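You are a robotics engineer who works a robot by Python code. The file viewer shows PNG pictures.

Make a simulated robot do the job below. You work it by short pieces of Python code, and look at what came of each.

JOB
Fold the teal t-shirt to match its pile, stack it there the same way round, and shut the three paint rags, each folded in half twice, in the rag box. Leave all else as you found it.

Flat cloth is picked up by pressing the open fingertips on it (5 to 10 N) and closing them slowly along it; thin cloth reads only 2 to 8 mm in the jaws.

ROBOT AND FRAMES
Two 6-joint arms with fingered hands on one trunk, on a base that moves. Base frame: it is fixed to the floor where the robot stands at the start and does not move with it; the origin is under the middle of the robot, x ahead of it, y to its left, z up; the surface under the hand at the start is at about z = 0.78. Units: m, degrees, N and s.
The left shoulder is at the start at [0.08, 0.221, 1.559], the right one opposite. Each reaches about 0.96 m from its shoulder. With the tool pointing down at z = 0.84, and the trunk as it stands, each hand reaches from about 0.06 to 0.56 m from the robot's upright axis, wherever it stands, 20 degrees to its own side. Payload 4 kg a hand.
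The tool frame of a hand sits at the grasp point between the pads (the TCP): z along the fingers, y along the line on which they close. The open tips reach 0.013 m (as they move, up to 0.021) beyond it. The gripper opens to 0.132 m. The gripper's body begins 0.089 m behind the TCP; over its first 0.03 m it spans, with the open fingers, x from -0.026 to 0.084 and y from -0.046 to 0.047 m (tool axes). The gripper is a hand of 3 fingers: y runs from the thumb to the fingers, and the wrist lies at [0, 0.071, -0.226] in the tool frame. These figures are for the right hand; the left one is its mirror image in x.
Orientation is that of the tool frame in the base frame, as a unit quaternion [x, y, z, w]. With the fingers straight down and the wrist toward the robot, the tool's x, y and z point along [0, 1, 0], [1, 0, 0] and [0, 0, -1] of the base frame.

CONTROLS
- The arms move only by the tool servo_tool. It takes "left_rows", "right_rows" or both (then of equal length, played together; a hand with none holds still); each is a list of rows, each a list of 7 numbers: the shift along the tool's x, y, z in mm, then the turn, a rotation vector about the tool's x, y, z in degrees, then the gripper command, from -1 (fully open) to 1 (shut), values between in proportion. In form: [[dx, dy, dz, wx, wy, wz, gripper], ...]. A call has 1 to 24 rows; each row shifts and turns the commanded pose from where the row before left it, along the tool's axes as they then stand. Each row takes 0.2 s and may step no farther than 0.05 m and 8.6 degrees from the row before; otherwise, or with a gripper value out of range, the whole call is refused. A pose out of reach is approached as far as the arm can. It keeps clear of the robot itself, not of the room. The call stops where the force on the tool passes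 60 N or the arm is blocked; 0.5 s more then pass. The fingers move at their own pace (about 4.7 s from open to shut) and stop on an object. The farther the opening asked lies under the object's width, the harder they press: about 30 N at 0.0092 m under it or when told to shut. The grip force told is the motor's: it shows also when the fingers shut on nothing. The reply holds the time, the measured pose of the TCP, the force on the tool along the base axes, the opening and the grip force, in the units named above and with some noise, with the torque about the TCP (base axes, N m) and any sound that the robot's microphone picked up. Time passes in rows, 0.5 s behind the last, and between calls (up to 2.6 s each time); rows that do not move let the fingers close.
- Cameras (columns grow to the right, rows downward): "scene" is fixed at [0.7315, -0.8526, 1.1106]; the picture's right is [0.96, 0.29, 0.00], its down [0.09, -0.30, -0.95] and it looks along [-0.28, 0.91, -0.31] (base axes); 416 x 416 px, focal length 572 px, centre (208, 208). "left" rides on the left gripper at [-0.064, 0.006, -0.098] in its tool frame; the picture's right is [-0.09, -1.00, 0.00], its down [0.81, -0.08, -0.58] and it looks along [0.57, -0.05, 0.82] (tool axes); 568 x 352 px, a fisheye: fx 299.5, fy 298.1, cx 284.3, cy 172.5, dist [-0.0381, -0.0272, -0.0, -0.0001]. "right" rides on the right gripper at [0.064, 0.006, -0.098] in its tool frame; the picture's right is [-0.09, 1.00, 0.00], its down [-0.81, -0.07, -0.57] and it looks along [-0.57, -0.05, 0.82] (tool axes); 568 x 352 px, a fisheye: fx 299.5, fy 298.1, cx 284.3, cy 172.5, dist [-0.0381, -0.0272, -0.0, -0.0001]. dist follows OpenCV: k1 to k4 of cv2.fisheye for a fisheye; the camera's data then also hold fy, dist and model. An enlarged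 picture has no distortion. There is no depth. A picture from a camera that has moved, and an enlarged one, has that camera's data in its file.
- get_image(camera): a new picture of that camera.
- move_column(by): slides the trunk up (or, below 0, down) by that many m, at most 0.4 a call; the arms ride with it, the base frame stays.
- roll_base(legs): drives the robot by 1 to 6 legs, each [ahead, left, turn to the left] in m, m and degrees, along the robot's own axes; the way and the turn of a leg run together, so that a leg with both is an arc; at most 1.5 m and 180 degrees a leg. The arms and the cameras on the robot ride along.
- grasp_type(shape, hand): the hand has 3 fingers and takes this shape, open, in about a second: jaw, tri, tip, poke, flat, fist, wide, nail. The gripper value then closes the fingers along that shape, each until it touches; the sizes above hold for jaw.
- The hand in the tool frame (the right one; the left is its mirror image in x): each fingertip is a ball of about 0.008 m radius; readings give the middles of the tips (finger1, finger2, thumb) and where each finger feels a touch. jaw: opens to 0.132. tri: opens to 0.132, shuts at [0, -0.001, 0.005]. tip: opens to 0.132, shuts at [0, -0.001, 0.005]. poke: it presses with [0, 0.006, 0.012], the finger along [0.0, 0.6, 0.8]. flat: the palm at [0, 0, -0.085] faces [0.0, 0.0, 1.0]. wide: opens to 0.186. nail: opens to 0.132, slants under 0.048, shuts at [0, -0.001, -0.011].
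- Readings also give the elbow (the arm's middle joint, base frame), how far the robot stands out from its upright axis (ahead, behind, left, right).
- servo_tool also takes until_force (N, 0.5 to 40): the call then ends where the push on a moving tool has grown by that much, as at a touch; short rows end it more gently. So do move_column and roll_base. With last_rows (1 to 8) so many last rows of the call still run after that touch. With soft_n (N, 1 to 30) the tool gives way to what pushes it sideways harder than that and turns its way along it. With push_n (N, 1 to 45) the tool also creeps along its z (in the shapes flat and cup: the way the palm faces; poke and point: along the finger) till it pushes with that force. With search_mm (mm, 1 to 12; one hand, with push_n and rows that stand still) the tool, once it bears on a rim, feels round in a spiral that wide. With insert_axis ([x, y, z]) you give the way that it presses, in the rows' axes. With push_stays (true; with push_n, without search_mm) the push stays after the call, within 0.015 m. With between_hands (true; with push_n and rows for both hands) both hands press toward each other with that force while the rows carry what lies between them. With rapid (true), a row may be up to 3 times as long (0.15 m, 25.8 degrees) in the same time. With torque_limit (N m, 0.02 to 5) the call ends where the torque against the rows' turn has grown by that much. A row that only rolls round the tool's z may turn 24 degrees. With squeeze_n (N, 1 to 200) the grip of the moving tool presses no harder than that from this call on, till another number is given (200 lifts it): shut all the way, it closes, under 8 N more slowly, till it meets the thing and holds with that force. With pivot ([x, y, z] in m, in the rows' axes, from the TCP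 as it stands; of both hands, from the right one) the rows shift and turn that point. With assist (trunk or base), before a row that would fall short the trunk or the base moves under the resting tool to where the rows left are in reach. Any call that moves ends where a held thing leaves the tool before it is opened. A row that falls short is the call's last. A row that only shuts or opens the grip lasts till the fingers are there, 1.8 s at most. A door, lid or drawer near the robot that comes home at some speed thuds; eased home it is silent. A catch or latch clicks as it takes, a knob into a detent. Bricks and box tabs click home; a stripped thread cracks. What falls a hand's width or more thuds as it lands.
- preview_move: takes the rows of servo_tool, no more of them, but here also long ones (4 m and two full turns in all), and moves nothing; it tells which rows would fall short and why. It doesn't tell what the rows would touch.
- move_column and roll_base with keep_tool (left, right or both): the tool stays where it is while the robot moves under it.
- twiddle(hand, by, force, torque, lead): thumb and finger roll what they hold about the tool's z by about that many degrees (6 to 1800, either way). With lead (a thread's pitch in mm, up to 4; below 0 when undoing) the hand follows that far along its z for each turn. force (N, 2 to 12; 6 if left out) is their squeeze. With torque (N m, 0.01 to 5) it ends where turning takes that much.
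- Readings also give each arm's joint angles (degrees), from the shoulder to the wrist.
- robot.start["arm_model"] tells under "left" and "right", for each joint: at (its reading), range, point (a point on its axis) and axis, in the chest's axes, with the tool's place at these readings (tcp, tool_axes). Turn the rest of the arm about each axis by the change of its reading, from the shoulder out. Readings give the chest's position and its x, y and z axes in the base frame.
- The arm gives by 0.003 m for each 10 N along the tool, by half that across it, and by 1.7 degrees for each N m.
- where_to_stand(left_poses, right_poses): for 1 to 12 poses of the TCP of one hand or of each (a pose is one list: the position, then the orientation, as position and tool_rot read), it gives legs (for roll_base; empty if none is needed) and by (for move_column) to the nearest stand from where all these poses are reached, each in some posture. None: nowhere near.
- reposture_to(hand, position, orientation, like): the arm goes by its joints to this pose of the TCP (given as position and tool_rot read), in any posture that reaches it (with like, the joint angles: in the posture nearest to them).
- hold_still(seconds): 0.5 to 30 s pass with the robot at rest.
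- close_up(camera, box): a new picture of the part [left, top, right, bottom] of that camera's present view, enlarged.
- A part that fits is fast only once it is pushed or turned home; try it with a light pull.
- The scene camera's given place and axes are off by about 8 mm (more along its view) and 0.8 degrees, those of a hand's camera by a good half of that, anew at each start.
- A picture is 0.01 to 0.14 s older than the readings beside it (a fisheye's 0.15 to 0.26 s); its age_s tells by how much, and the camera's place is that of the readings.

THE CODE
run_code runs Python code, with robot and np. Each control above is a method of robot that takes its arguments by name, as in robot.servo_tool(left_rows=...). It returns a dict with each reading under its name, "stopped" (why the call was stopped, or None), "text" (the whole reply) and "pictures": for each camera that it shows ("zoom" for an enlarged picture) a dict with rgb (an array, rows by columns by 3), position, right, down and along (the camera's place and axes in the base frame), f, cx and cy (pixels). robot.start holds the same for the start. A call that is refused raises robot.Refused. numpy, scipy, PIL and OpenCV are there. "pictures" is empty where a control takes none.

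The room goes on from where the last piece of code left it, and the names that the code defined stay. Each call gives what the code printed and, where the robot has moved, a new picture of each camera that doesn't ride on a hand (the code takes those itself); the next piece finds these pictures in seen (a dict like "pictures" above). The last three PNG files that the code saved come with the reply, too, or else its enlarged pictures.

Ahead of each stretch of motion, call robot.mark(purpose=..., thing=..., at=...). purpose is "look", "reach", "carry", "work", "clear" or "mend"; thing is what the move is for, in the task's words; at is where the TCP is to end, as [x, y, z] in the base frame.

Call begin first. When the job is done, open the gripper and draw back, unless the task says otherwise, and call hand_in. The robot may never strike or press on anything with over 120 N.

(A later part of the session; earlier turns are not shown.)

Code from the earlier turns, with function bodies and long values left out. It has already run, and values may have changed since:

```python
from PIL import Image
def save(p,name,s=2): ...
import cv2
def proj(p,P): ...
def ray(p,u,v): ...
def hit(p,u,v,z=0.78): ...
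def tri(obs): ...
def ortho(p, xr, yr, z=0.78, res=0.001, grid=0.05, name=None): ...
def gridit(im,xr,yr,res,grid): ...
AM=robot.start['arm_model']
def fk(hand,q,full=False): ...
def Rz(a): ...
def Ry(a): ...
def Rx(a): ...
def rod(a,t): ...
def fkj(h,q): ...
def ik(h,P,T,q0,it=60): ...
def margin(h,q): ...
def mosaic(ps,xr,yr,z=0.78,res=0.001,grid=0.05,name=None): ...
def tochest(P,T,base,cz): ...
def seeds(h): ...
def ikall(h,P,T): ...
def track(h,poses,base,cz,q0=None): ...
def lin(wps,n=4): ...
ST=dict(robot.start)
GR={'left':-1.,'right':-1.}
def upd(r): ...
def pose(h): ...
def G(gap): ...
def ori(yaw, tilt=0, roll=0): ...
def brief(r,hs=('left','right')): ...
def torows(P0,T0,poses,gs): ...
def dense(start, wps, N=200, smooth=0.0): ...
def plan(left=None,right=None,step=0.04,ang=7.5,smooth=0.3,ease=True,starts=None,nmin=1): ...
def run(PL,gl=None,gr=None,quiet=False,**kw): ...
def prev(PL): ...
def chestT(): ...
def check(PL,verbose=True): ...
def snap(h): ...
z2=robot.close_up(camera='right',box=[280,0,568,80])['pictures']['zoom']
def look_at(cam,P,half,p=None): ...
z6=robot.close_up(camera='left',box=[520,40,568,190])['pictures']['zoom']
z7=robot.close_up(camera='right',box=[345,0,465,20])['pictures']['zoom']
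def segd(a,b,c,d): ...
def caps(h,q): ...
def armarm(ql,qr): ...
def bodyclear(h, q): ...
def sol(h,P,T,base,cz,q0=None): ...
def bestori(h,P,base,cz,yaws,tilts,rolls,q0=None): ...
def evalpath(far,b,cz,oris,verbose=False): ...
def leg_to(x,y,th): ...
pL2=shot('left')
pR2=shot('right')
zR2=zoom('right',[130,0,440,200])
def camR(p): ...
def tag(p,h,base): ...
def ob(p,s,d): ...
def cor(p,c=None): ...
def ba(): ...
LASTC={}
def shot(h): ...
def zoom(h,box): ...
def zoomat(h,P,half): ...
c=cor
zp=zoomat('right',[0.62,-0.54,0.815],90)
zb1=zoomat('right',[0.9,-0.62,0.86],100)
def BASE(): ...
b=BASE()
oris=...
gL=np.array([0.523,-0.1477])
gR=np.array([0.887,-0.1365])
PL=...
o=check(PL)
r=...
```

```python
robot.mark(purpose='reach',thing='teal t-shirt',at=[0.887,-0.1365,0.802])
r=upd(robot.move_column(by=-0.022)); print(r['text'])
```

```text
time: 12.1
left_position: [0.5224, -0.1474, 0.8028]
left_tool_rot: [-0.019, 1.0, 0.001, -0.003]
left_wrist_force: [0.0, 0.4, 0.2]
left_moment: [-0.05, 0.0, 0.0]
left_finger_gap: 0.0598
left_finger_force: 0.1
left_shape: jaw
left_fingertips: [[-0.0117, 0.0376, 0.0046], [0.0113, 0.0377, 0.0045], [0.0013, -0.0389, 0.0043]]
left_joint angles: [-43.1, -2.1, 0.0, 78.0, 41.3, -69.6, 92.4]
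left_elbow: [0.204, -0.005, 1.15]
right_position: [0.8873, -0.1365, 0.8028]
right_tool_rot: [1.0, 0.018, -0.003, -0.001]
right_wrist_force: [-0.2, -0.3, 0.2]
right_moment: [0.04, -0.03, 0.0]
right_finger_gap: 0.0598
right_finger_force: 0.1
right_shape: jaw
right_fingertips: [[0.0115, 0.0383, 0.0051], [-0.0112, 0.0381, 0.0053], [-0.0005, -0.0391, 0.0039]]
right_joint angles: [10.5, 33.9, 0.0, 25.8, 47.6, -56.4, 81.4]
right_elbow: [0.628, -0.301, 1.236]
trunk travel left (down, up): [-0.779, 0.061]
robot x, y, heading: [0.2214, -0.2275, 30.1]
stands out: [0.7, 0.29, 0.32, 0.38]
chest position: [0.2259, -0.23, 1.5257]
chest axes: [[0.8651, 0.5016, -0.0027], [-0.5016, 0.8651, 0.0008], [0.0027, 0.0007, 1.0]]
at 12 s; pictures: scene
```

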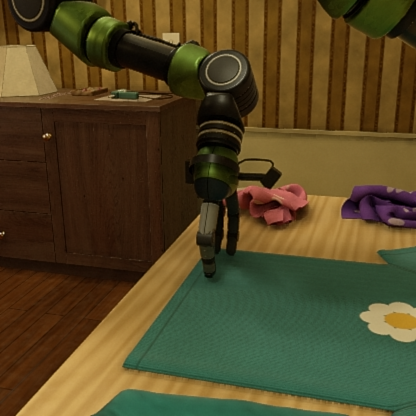

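```python
robot.mark(purpose='reach',thing='teal t-shirt',at=[0.887,-0.1365,0.793])
rows=[[0,0,2,0,0,0,G(0.06)]]*2+[[0,0,0,0,0,0,G(0.06)]]*4
r=upd(robot.servo_tool(left_rows=rows,right_rows=rows,push_n=7)); print(r['text'])
```

```text
time: 13.1
left_position: [0.5223, -0.1482, 0.7955]
left_tool_rot: [-0.018, 1.0, 0.002, -0.001]
left_wrist_force: [0.4, 0.8, 5.3]
left_moment: [0.09, 0.05, 0.02]
left_finger_gap: 0.0598
left_finger_force: 0.0
left_shape: jaw
left_fingertips: [[-0.0117, 0.0376, 0.0046], [0.0113, 0.0377, 0.0045], [0.0013, -0.0389, 0.0043]]
left_joint angles: [-43.3, -1.5, 0.0, 76.0, 41.6, -68.4, 91.5]
left_elbow: [0.207, -0.006, 1.15]
right_position: [0.8871, -0.137, 0.7961]
right_tool_rot: [1.0, 0.017, -0.001, -0.001]
right_wrist_force: [0.4, 0.1, 1.5]
right_moment: [0.01, 0.0, 0.02]
right_finger_gap: 0.0598
right_finger_force: 0.1
right_shape: jaw
right_fingertips: [[0.0115, 0.0383, 0.0051], [-0.0112, 0.0381, 0.0053], [-0.0005, -0.0391, 0.0039]]
right_joint angles: [10.5, 39.3, 0.0, 13.5, 51.3, -51.9, 75.0]
right_elbow: [0.653, -0.292, 1.26]
right hand out of reach, approached as far as the arm can: row 2 (row 2: the arm is stretched; short by 0.001 m and 0.0 degrees)
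left joints allow a turn about the tool's z of: [290.0, -60.0]
right joints allow a turn about the tool's z of: [60.0, 0.0]
trunk travel left (down, up): [-0.779, 0.061]
robot x, y, heading: [0.2213, -0.2274, 30.1]
stands out: [0.7, 0.29, 0.32, 0.38]
chest position: [0.2245, -0.2301, 1.5259]
chest axes: [[0.8651, 0.5016, -0.0018], [-0.5016, 0.8651, 0.0004], [0.0018, 0.0006, 1.0]]
at 13 s; pictures: scene
```

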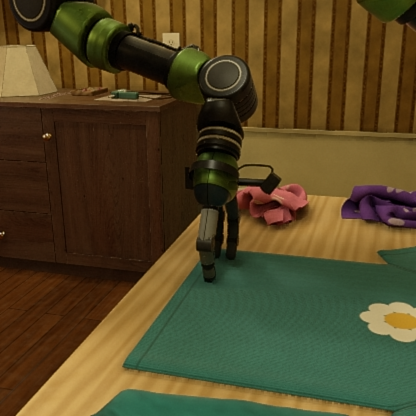

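```python
for h in AM: AM[h]['range'][3][0]=16.0
robot.mark(purpose='reach',thing='teal t-shirt',at=[0.887,-0.1365,0.794])
r=upd(robot.move_column(by=-0.028,keep_tool='both')); brief(r); print(ST['chest position'])
def extra(r):
    ls=r['text'].split('\n'); known=('time','left_','right_','trunk travel','robot x','stands out','chest ','left joints allow','right joints allow')
    e=[l for l in ls if not l.startswith(known)]
    if e: print('  >>',e)
extra(r)
def pinch(hs,gap0,push=7,shift=None,still=4,step=0.004,**kw):
    # shift: {hand: total base-frame shift while closing}
    rows={}
    gaps=list(np.arange(gap0-step,0.0,-step))+[0.0]
    for h in hs:
        T=pose(h)[1]; d=T.T@np.array((shift or {}).get(h,[0,0,0]),float)*1000/len(gaps)
        rows[h+'_rows']=[[0,0,0,0,0,0,G(gap0)]]*still+[[float(d[0]),float(d[1]),float(d[2]),0,0,0,G(g)] for g in gaps]+[[0,0,0,0,0,0,1.0]]*2
        GR[h]=1.0
    r=upd(robot.servo_tool(**rows,push_n=push,**kw)); brief(r,hs); extra(r)
    for h in hs: print('  ',h,ST[h+'_fingertips'])
    return r
r=pinch(('left','right'),0.06)
pl=shot('left'); pr=shot('right'); save(pl,'left.png'); save(pr,'right.png')
```

```text
t=15.3 stopped=None
  left p=[0.5225, -0.1482, 0.7955] F=[-0.4, -0.2, 6.0] gap=0.0613 gf=0.0 q=[-43.3, -1.8, 0.0, 77.4, 41.2, -69.2, 92.4]
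  right p=[0.8877, -0.1366, 0.7958] F=[-1.7, -0.3, 5.9] gap=0.06 gf=0.2 q=[10.4, 44.9, 0.0, 2.6, 54.5, -48.7, 69.9]
[0.2239, -0.2306, 1.52]
  >> ['right hand out of reach, approached as far as the arm can: row 1']
t=25.2 stopped=None
  left p=[0.523, -0.1478, 0.7933] F=[-0.2, -0.7, 6.4] gap=0.0108 gf=30.1 q=[-43.0, -1.7, 0.0, 76.8, 41.6, -69.1, 91.8]
  right p=[0.8885, -0.1361, 0.7937] F=[-0.2, -0.4, 5.4] gap=0.0106 gf=30.1 q=[10.5, 42.6, 0.0, 7.3, 53.2, -50.2, 72.1]
   left [[-0.0114, 0.0079, 0.0025], [0.012, 0.0082, 0.0027], [0.0, -0.0087, 0.0011]]
   right [[0.0116, 0.0093, 0.0034], [-0.0111, 0.0091, 0.0027], [0.0, -0.0069, 0.0008]]
at 25 s; pictures: scene, left.png, right.png
```

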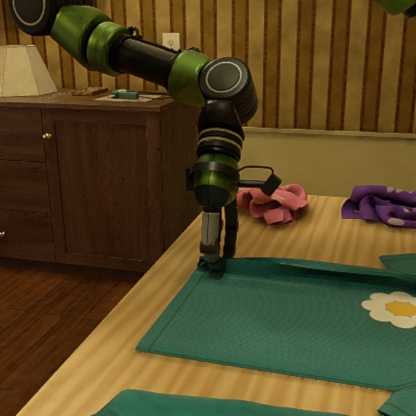

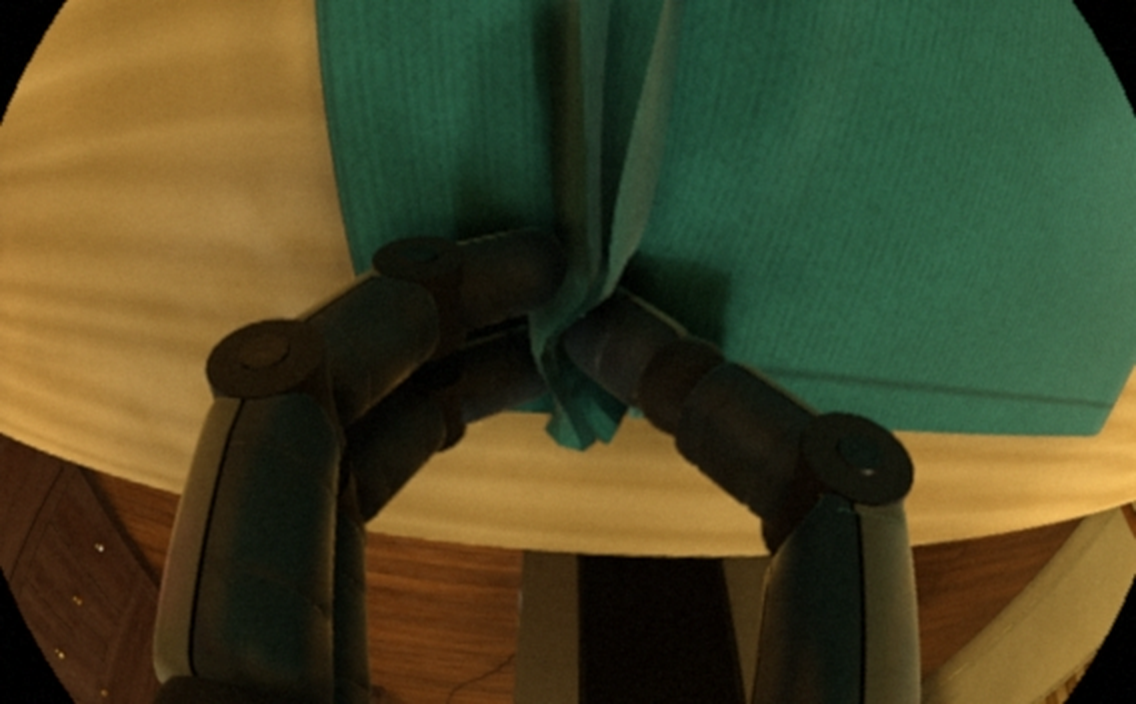

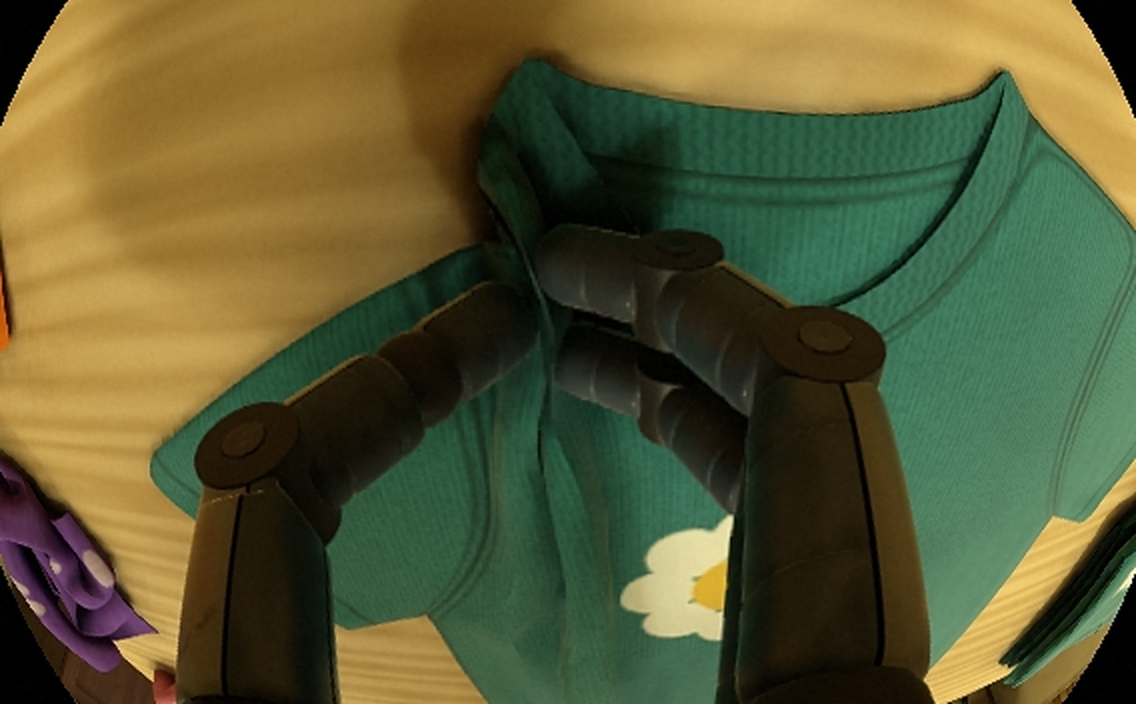

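```python
xl,xr=0.523,0.889
PL,sv=plan(left=[([xl,-0.13,0.95],ori(98,10,-10)),([xl,0.02,1.135],ori(106,22,-20))],right=[([xr,-0.125,0.95],ori(-88,8,3)),([xr,0.02,1.135],ori(-88,15,12))],smooth=0.5,step=0.022)
o=check(PL); print(np.round([armarm(a,c) for a,c in zip(o['left'],o['right'])],2)); print([round(margin('left',q)) for q in o['left']]); prev(PL)
```

```text
left rows 19 min margin 10 bad [] end q [   2.   -9.    0.  132.   72. -105.  105.]
right rows 19 min margin 10 bad [] end q [ -4.  27.   0.  92.  35. -77. 123.]
[0.19 0.17 0.16 0.15 0.14 0.14 0.13 0.13 0.14 0.14 0.15 0.15 0.16 0.17 0.18 0.18 0.19 0.19 0.19]
[45, 43, 42, 40, 39, 37, 36, 33, 32, 29, 27, 25, 22, 20, 17, 15, 13, 11, 10]
right hand would fall short: row 1, 2, 3, 4, 5, 6, 7, 8, 9, 10, 11, 12, 13, 14, 15, 16, 17, 18 (row 1: joint 3 at its end (1 is at the shoulder); short by 0.008 m and 0.0 degrees; another posture of the arm reaches the last pose; with assist the robot looks for a place from which the rows are in reach)
left fingertips at the last pose, as now bent (base frame): [[0.532, 0.031, 1.129], [0.511, 0.022, 1.123], [0.525, 0.012, 1.135]]
right fingertips at the last pose, as now bent (base frame): [[0.898, 0.011, 1.133], [0.874, 0.011, 1.126], [0.885, 0.027, 1.135]]
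at 25 s; pictures: scene
```

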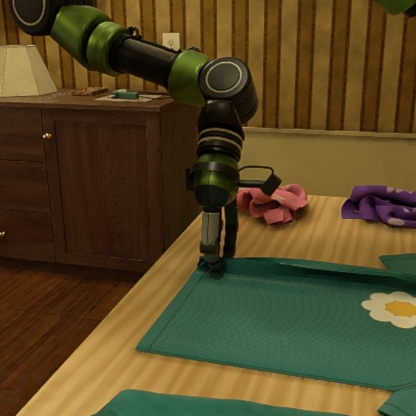

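```python
q=np.array(ST['right_joint angles'])
for e in (2,5,8,10,12,14,16,20):
    q[3]=e; pts=fkj('right',q)[3]; print(e,round(np.linalg.norm(pts[4]-pts[1]),5),end='; ')
print()
P0,T0=pose('right'); print(np.round(T0,3))
def prevrows(h,poses):
    t=robot.preview_move(**{h+'_rows':torows(*pose(h),poses,[GR[h]]*len(poses))[:24]})['text']; return t.split('\n')[0]
for tl in (-0.5,-1,-2,-4):
    pre=[(P0,Ry(-tl)@T0)]
    print(tl,prevrows('right',pre+PL['right']))
    print(tl,'x2',prevrows('right',pre*2+PL['right'][1:]))
```

```text
2 0.71823; 5 0.71965; 8 0.72057; 10 0.72091; 12 0.72104; 14 0.72094; 16 0.72063; 20 0.71934; 
[[ 0.999  0.034 -0.006]
 [ 0.034 -0.999  0.002]
 [-0.006 -0.002 -1.   ]]
-0.5 every row is in reach
-0.5 x2 every row is in reach
-1 every row is in reach
-1 x2 every row is in reach
-2 every row is in reach
-2 x2 every row is in reach
-4 right hand would fall short: row 1 (row 1: the arm is stretched; short by 0.001 m and 4.0 degrees; another posture of the arm reaches the last pose; with assist the robot looks for a place from which the rows are in reach)
-4 x2 right hand would fall short: row 1 (row 1: the arm is stretched; short by 0.001 m and 4.0 degrees; another posture of the arm reaches the last pose; with assist the robot looks for a place from which the rows are in reach)
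at 25 s; pictures: scene
```

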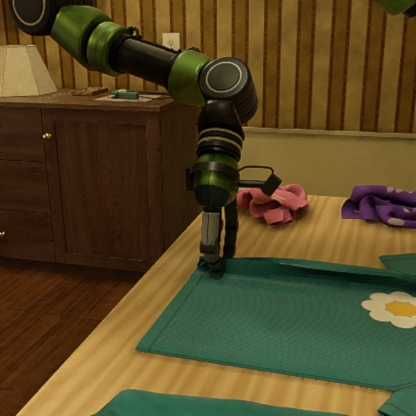

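```python
robot.mark(purpose='work',thing='teal t-shirt',at=[xr,0.02,1.135])
P0,T0=pose('right')
PL1={'left':[pose('left')]+PL['left'][:3],'right':[(P0,Ry(1)@T0)]+PL['right'][:3]}
r=run(PL1); extra(r)
if ST['right_joint angles'][3]>20 and not r['stopped'] and min(ST['left_finger_gap'],ST['right_finger_gap'])>0.003:
    r=run({h:PL[h][3:] for h in PL}); extra(r)
pl=shot('left'); pr=shot('right'); save(pl,'left.png'); save(pr,'right.png')
```

```text
t=27.3 stopped=None
  left p=[0.5223, -0.1417, 0.8447] F=[0.6, 0.3, -0.3] gap=0.0105 gf=30.4 q=[-40.5, -7.0, 0.0, 90.4, 43.4, -72.9, 93.9]
  right p=[0.8849, -0.1341, 0.8475] F=[-0.1, 0.1, -0.4] gap=0.0105 gf=29.6 q=[10.0, 22.5, 0.0, 54.4, 41.8, -66.0, 93.0]
t=31.7 stopped=None
  left p=[0.5227, 0.022, 1.1346] F=[1.5, -0.8, -0.4] gap=0.0102 gf=30.2 q=[2.8, -9.1, 0.0, 132.8, 72.3, -105.5, 105.2]
  right p=[0.8877, 0.0206, 1.1357] F=[-0.4, -0.9, 0.0] gap=0.0103 gf=29.2 q=[-3.8, 25.8, 0.0, 93.9, 34.2, -77.4, 123.6]
at 32 s; pictures: scene, left.png, right.png
```

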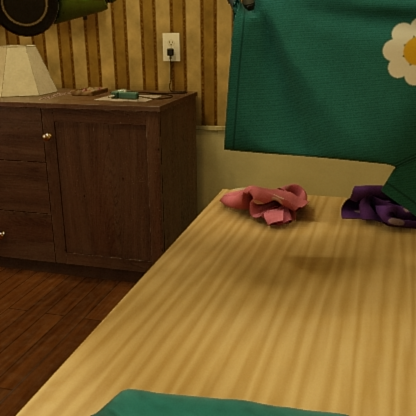

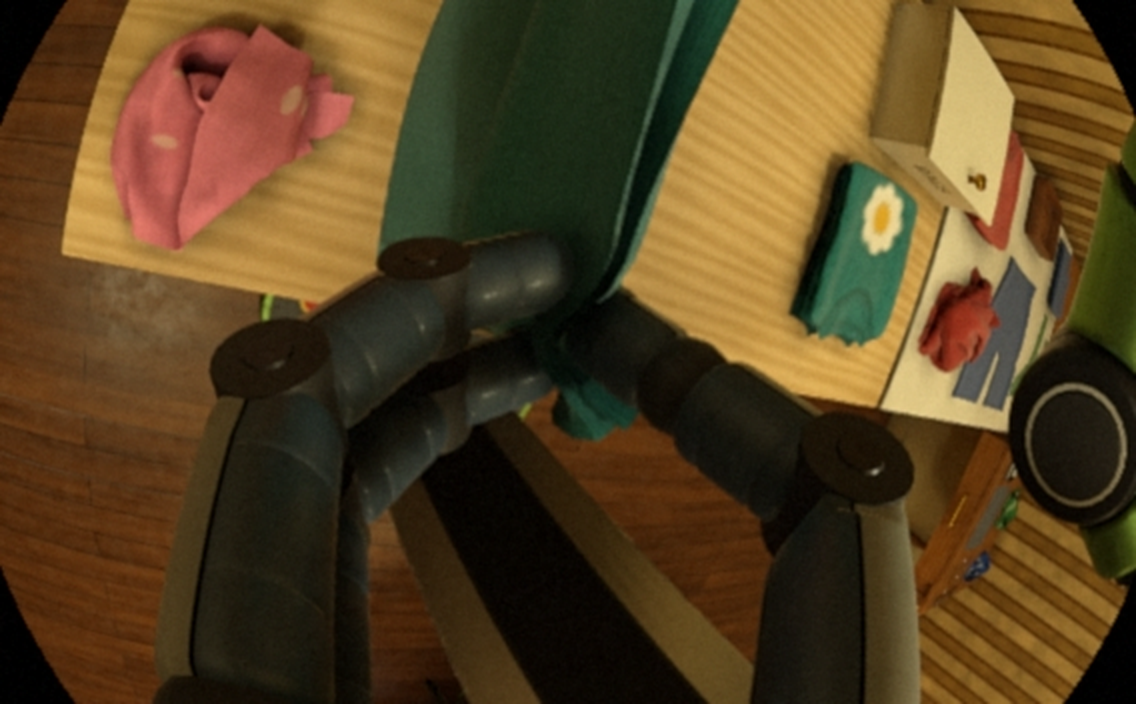

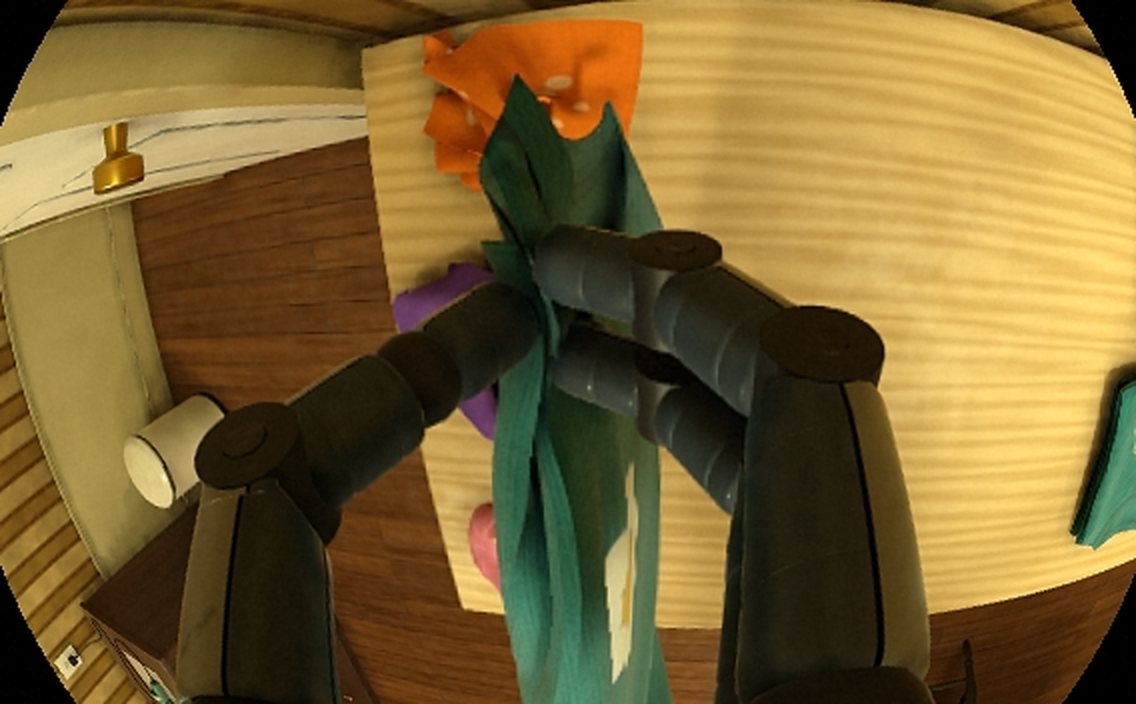

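```python
ps=shot('scene')
def hity(p,u,v,y):
    w=ray(p,u,v); o=np.array(p['position']); return o+w*(y-o[1])/w[1]
print(hity(ps,225,148,0.02),hity(ps,397,166,0.02),hity(ps,384,192,0.02))
zBox=zoom('left',[430,0,520,120]); save(zBox,'box.png'); pl_top=pl
PL,sv=plan(left=[([xl,-0.085,1.06],ori(102,22,-12)),([xl,-0.22,0.925],ori(97,15,5)),([xl,-0.36,0.806],ori(92,6,20))],
           right=[([xr,-0.085,1.06],ori(-88,13,15)),([xr,-0.22,0.925],ori(-88,10,20)),([xr,-0.36,0.806],ori(-88,6,22))],smooth=0.5,step=0.022)
o=check(PL); print(np.round([armarm(a,c) for a,c in zip(o['left'],o['right'])],2)); print([round(margin('left',q)) for q in o['left']]); prev(PL)
```

```text
[0.4887 0.02   0.9185] [0.7544 0.02   0.9046] [0.7391 0.02   0.8632]
left rows 24 min margin 11 bad [] end q [-80.  22.   0.  49.  11. -52. 133.]
right rows 24 min margin 2 bad [] end q [ 45.  34.   0.  18.  61. -81.  44.]
[0.19 0.18 0.18 0.17 0.17 0.16 0.15 0.14 0.12 0.11 0.1  0.09 0.08 0.07 0.07 0.06 0.06 0.05 0.04 0.04 0.05 0.06 0.09 0.12]
[11, 14, 14, 15, 15, 16, 18, 19, 22, 24, 27, 30, 33, 37, 41, 43, 40, 38, 35, 33, 31, 30, 28, 27]
every row is in reach
left fingertips at the last pose, as now bent (base frame): [[0.538, -0.354, 0.807], [0.514, -0.354, 0.804], [0.526, -0.369, 0.802]]
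right fingertips at the last pose, as now bent (base frame): [[0.903, -0.368, 0.801], [0.879, -0.368, 0.798], [0.89, -0.353, 0.808]]
at 33 s; pictures: scene, box.png
```

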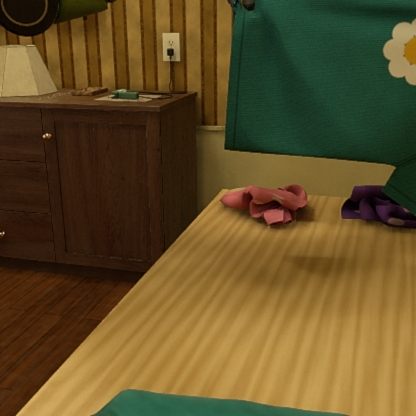

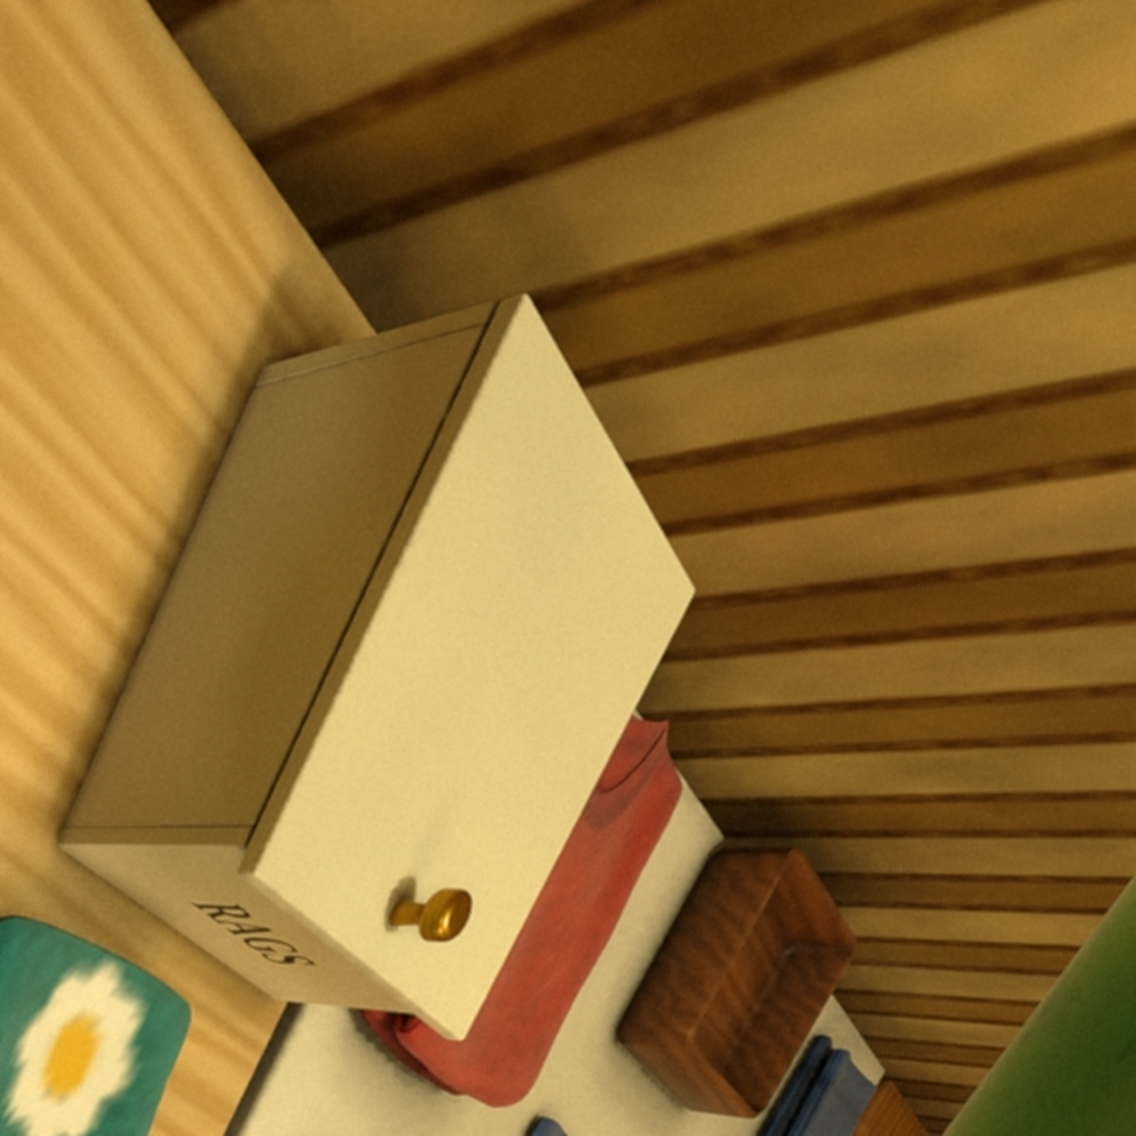

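```python
PL,sv=plan(left=[([xl,-0.085,1.055],ori(102,22,-12)),([xl,-0.22,0.92],ori(97,15,5)),([xl,-0.36,0.806],ori(92,8,20))],
           right=[([xr,-0.085,1.055],ori(-88,15,14)),([xr,-0.22,0.92],ori(-88,16,18)),([xr,-0.36,0.808],ori(-88,17,20))],smooth=0.5,step=0.0225)
o=check(PL); print(np.round([armarm(a,c) for a,c in zip(o['left'],o['right'])],2))
t=robot.preview_move(**{h+'_rows':torows(*pose(h),PL[h],[1.0]*len(PL[h]))[:24] for h in PL})['text']; print(t)
if t.startswith('every row') and o['right'][-1][3]>30:
    robot.mark(purpose='work',thing='teal t-shirt',at=[xr,-0.36,0.808])
    r=run(PL); extra(r)
    pl=shot('left'); pr=shot('right'); save(pl,'left.png'); save(pr,'right.png')
```

```text
left rows 24 min margin 11 bad [] end q [-80.  21.   0.  50.   9. -51. 133.]
right rows 24 min margin 29 bad [] end q [ 46.  18.   0.  45.  63. -79.  46.]
[0.19 0.18 0.18 0.17 0.17 0.16 0.15 0.14 0.12 0.11 0.1  0.09 0.08 0.07 0.06 0.06 0.05 0.04 0.03 0.02 0.01 0.02 0.03 0.04]
every row is in reach
left fingertips at the last pose, as now bent (base frame): [[0.538, -0.354, 0.807], [0.515, -0.354, 0.804], [0.527, -0.369, 0.802]]
right fingertips at the last pose, as now bent (base frame): [[0.904, -0.369, 0.805], [0.881, -0.368, 0.798], [0.891, -0.353, 0.809]]
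t=38.3 stopped=None
  left p=[0.5271, -0.3627, 0.8055] F=[1.4, 1.5, 0.4] gap=0.0099 gf=30.1 q=[-80.2, 21.2, 0.0, 50.4, 8.8, -51.0, 133.7]
  right p=[0.8915, -0.362, 0.807] F=[-0.2, -1.2, 0.8] gap=0.0103 gf=29.8 q=[45.8, 17.8, 0.0, 45.8, 63.2, -79.6, 46.4]
at 38 s; pictures: scene, left.png, right.png
```

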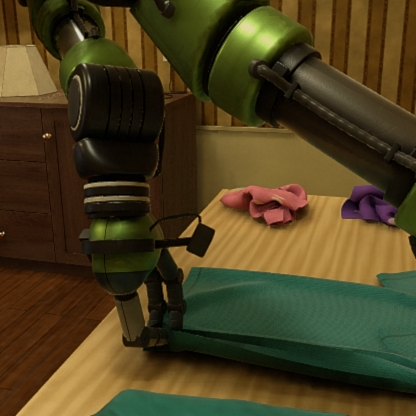

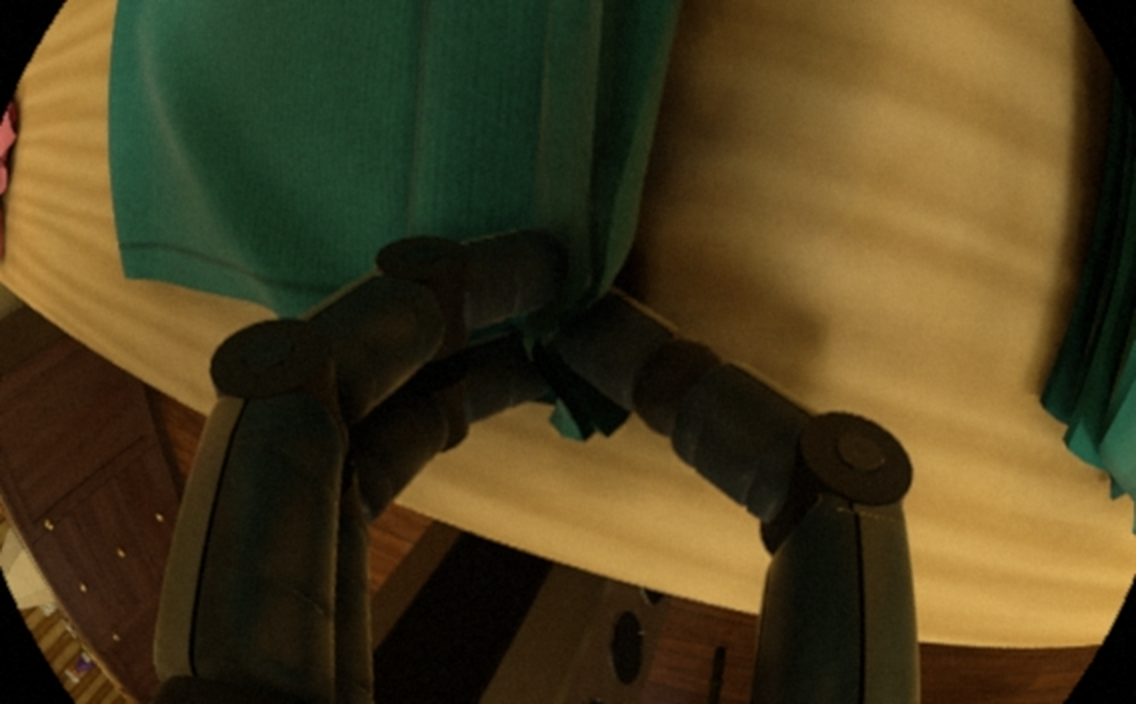

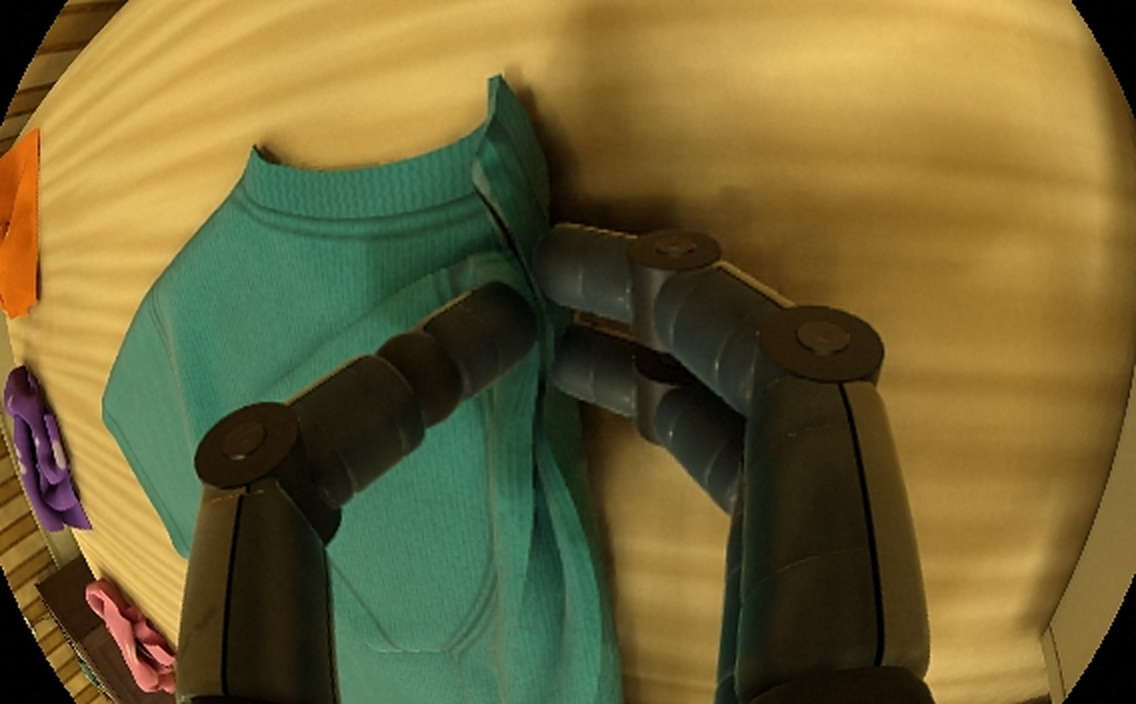

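```python
robot.mark(purpose='clear',thing='teal t-shirt',at=[0.85,-0.22,0.96])
A,_=plan(left=[([0.527,-0.376,0.812],ori(92,8,12))],right=[([0.891,-0.376,0.815],ori(-88,17,12))],nmin=7,ease=False)
st={h:A[h][-1] for h in A}
B,_=plan(left=[([0.525,-0.38,0.87],ori(92,8,5)),([0.53,-0.20,0.95],ori(92,20,-5))],right=[([0.885,-0.38,0.87],ori(-88,17,8)),([0.85,-0.20,0.97],ori(-88,20,0))],starts=st,smooth=0.4,step=0.035)
PL={h:A[h]+B[h] for h in A}; o=check(PL); print(np.round([armarm(a,c) for a,c in zip(o['left'],o['right'])],2))
gs=[G(g) for g in (0.016,0.022,0.028,0.034,0.04,0.046,0.05)]+[G(0.05)]*len(B['left'])
r=run(PL,gl=gs,gr=gs); extra(r)
pl=shot('left'); pr=shot('right'); save(pl,'left.png'); save(pr,'right.png')
```

```text
left rows 16 min margin 27 bad [] end q [-52. -14.   0. 111.  37. -64. 101.]
right rows 16 min margin 30 bad [] end q [ 13.   2.   0. 101.  34. -76.  97.]
[ 0.03  0.03  0.03  0.03  0.02  0.02  0.02  0.   -0.02 -0.01  0.01  0.02  0.03  0.04  0.06  0.07]
t=40.7 stopped=stopped in row 10 (left hand): the arm was blocked (arm near the other arm); the commanded pose is now the measured one
  left p=[0.5271, -0.376, 0.8203] F=[-0.1, 0.3, 0.2] gap=0.049 gf=0.0 q=[-78.4, 16.8, 0.0, 59.4, 16.9, -50.3, 129.0]
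  right p=[0.8901, -0.3754, 0.822] F=[1.0, -0.9, 0.5] gap=0.0496 gf=0.1 q=[44.1, 13.2, 0.0, 58.9, 54.9, -79.1, 54.3]
  >> ['left hand out of reach, approached as far as the arm can: row 9 (row 9: the arm would meet the other arm; short by 0.012 m and 1.0 degrees)', 'right hand out of reach, approached as far as the arm can: row 9 (row 9: the arm would meet the other arm; short by 0.011 m and 1.0 degrees)', 'stops so far: 1', 'stopped in row 10 (left hand): the arm was blocked (arm near the other arm); the commanded pose is now the measured one']
at 41 s; pictures: scene, left.png, right.png
```

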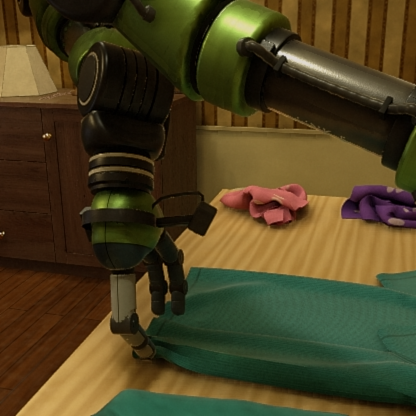

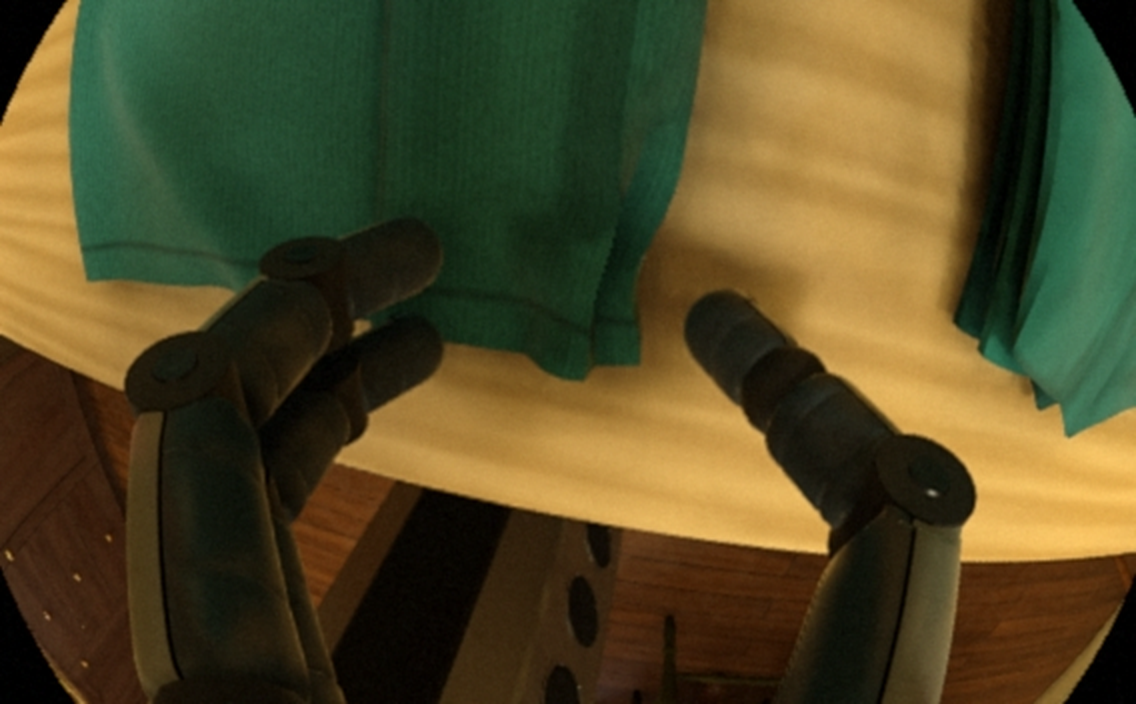

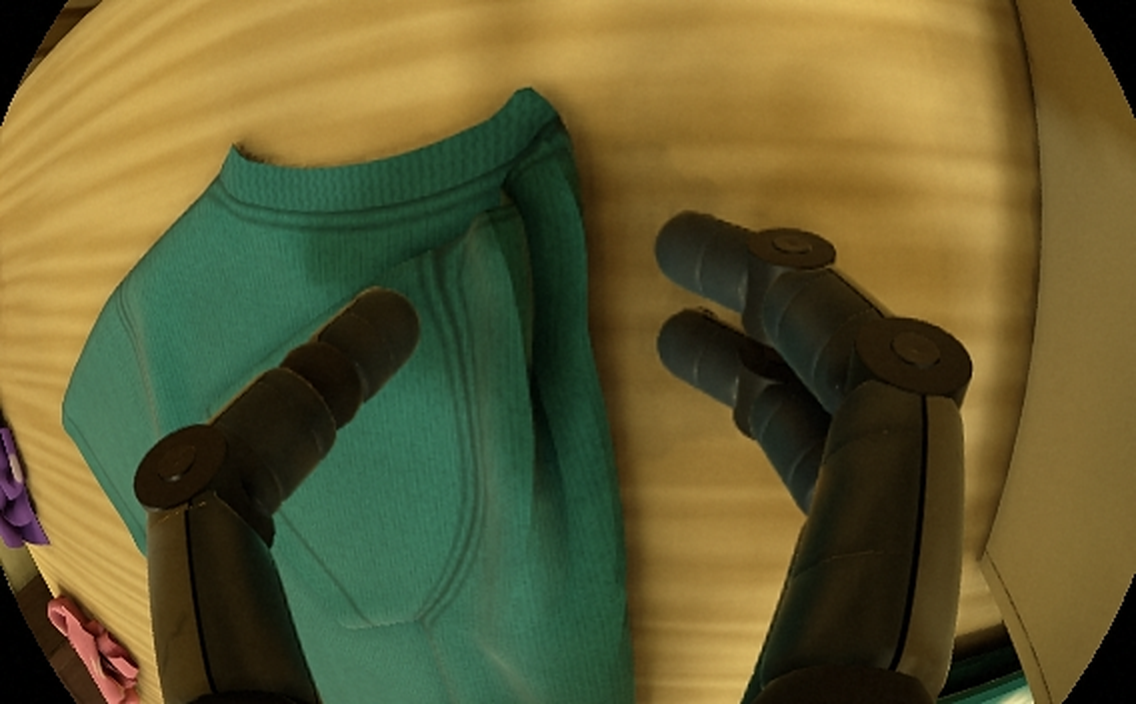

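```python
def safe(PL,mm=3,aa=0.018,verbose=True):
    o=check(PL,verbose); N=len(list(o.values())[0])
    ql=o.get('left',[np.array(ST['left_joint angles'])]*N); qr=o.get('right',[np.array(ST['right_joint angles'])]*N)
    d=[armarm(a,c) for a,c in zip(ql,qr)]
    if verbose: print('arm-arm min %.3f at %d'%(min(d),int(np.argmin(d))))
    t=robot.preview_move(**{h+'_rows':torows(*pose(h),PL[h],[GR[h]]*N)[:24] for h in PL})['text'].split('\n')
    t=[l for l in t if 'fingertips at' not in l]
    ok=t[0].startswith('every row') and min(margin(h,q) for h in o for q in o[h])>=mm and min(d)>=aa
    if not ok: print('NOT SAFE',t,np.round(d,3))
    return ok
PL,_=plan(left=[([0.52,-0.33,0.86],ori(92,8,-2)),([0.53,-0.18,0.95],ori(92,20,-8))],right=[([0.895,-0.37,0.87],ori(-88,10,14)),([0.86,-0.20,0.97],ori(-88,20,3))],smooth=0.4,step=0.035)
if safe(PL):
    r=run(PL); extra(r)
    pl=shot('left'); pr=shot('right')
    def views(h):
        return [zoom(h,b) for b in ([60,0,330,200],[240,0,510,200],[184,100,384,300])]
    vr=views('right'); vl=views('left')
    a=mosaic(vr,(0.44,1.0),(-0.46,0.06),z=0.785,res=0.0007,name='a.png'); b=mosaic(vl,(0.44,1.0),(-0.46,0.06),z=0.785,res=0.0007,name='b.png')
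    save(pr,'right.png')
```

```text
left rows 9 min margin 31 bad [] end q [-46. -15.   0. 112.  43. -66.  95.]
right rows 9 min margin 28 bad [] end q [ 15.   3.   0.  99.  38. -75.  95.]
arm-arm min 0.022 at 0
t=43.1 stopped=None
  left p=[0.5286, -0.1795, 0.9495] F=[0.5, 0.1, -0.3] gap=0.049 gf=0.0 q=[-46.9, -15.8, 0.0, 112.2, 43.1, -65.3, 95.3]
  right p=[0.8593, -0.1997, 0.9708] F=[0.8, -1.1, -0.3] gap=0.0496 gf=0.1 q=[15.3, 2.0, 0.0, 100.0, 38.0, -75.2, 94.7]
  >> ['stops so far: 1']
at 43 s; pictures: scene, a.png, b.png, right.png
```

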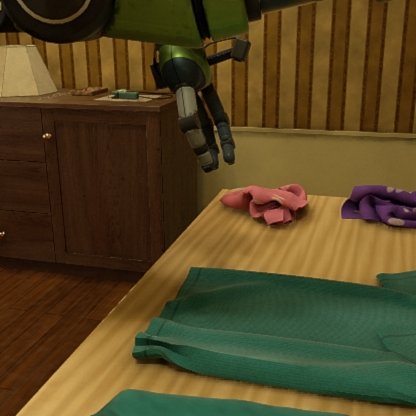

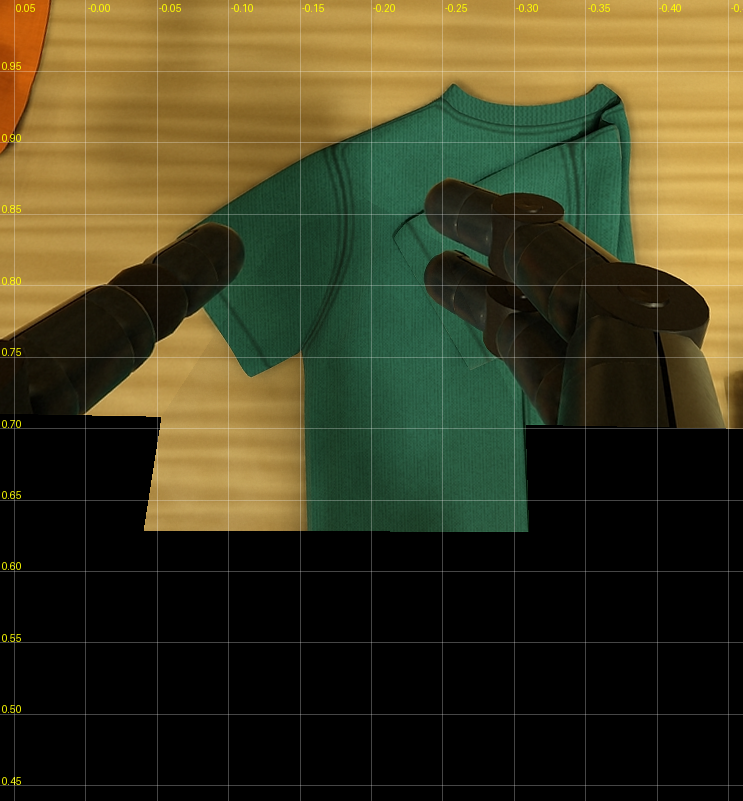

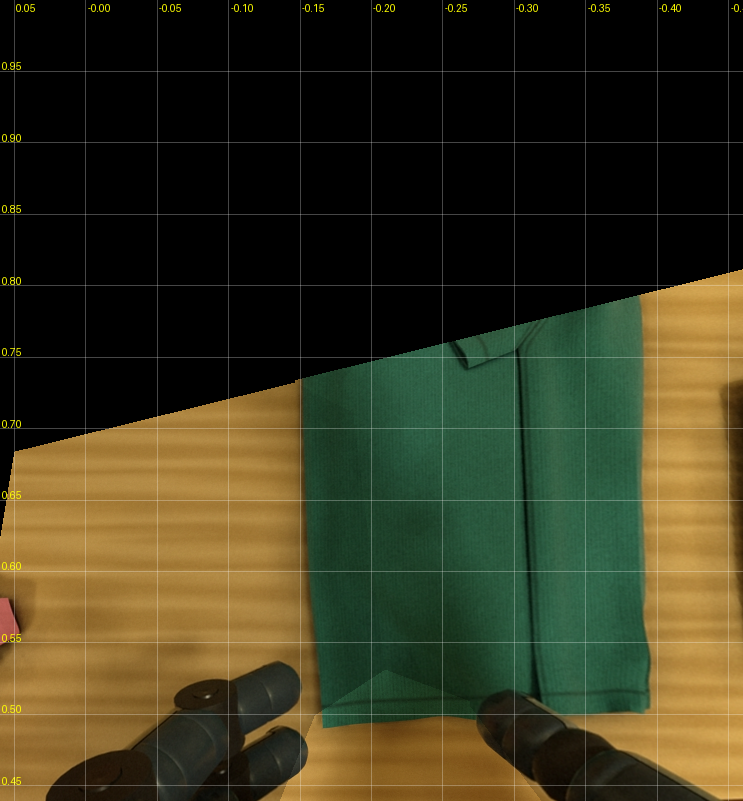

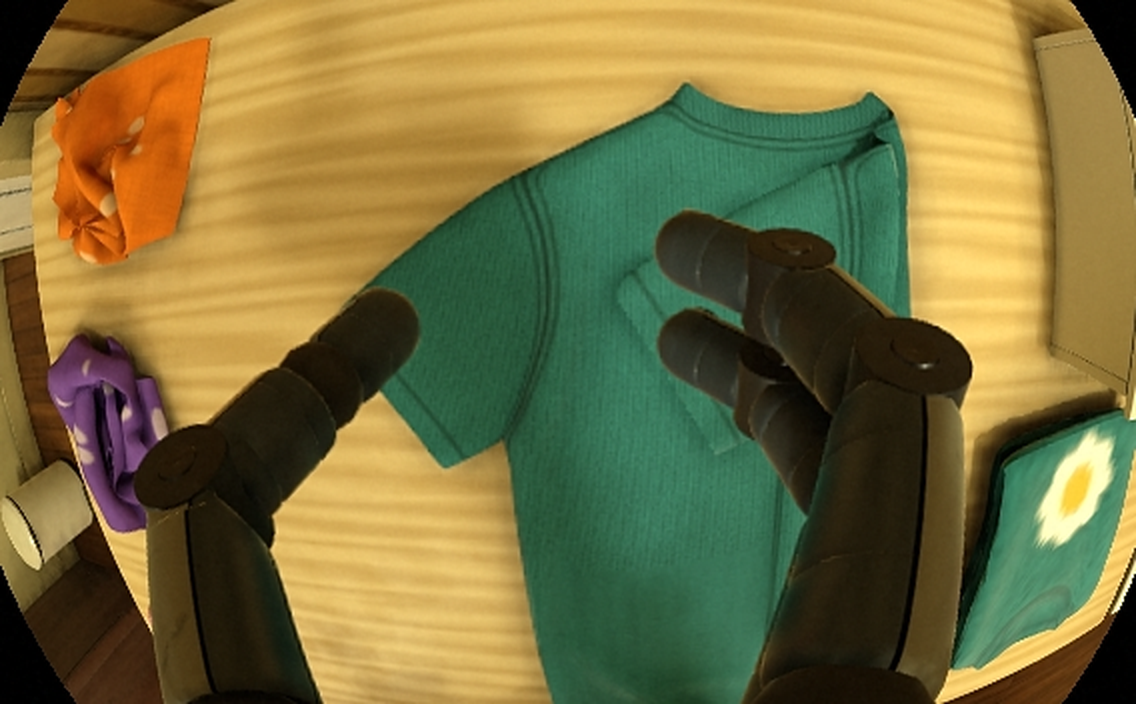

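```python
s1=zoom('scene',[120,290,240,410]); s2=zoom('scene',[160,240,260,340])
zl=zoomat('left',[0.5,-0.36,0.79],45); zr=zoomat('right',[0.9,-0.37,0.79],45)
Image.fromarray(np.hstack([cv2.resize(s1['rgb'],(568,568)),cv2.resize(s2['rgb'],(568,568))])).save('a.png')
Image.fromarray(np.hstack([zl['rgb'],zr['rgb']])).save('b.png')
save(pl,'left.png')
```

```text
at 43 s; pictures: a.png, b.png, left.png
```

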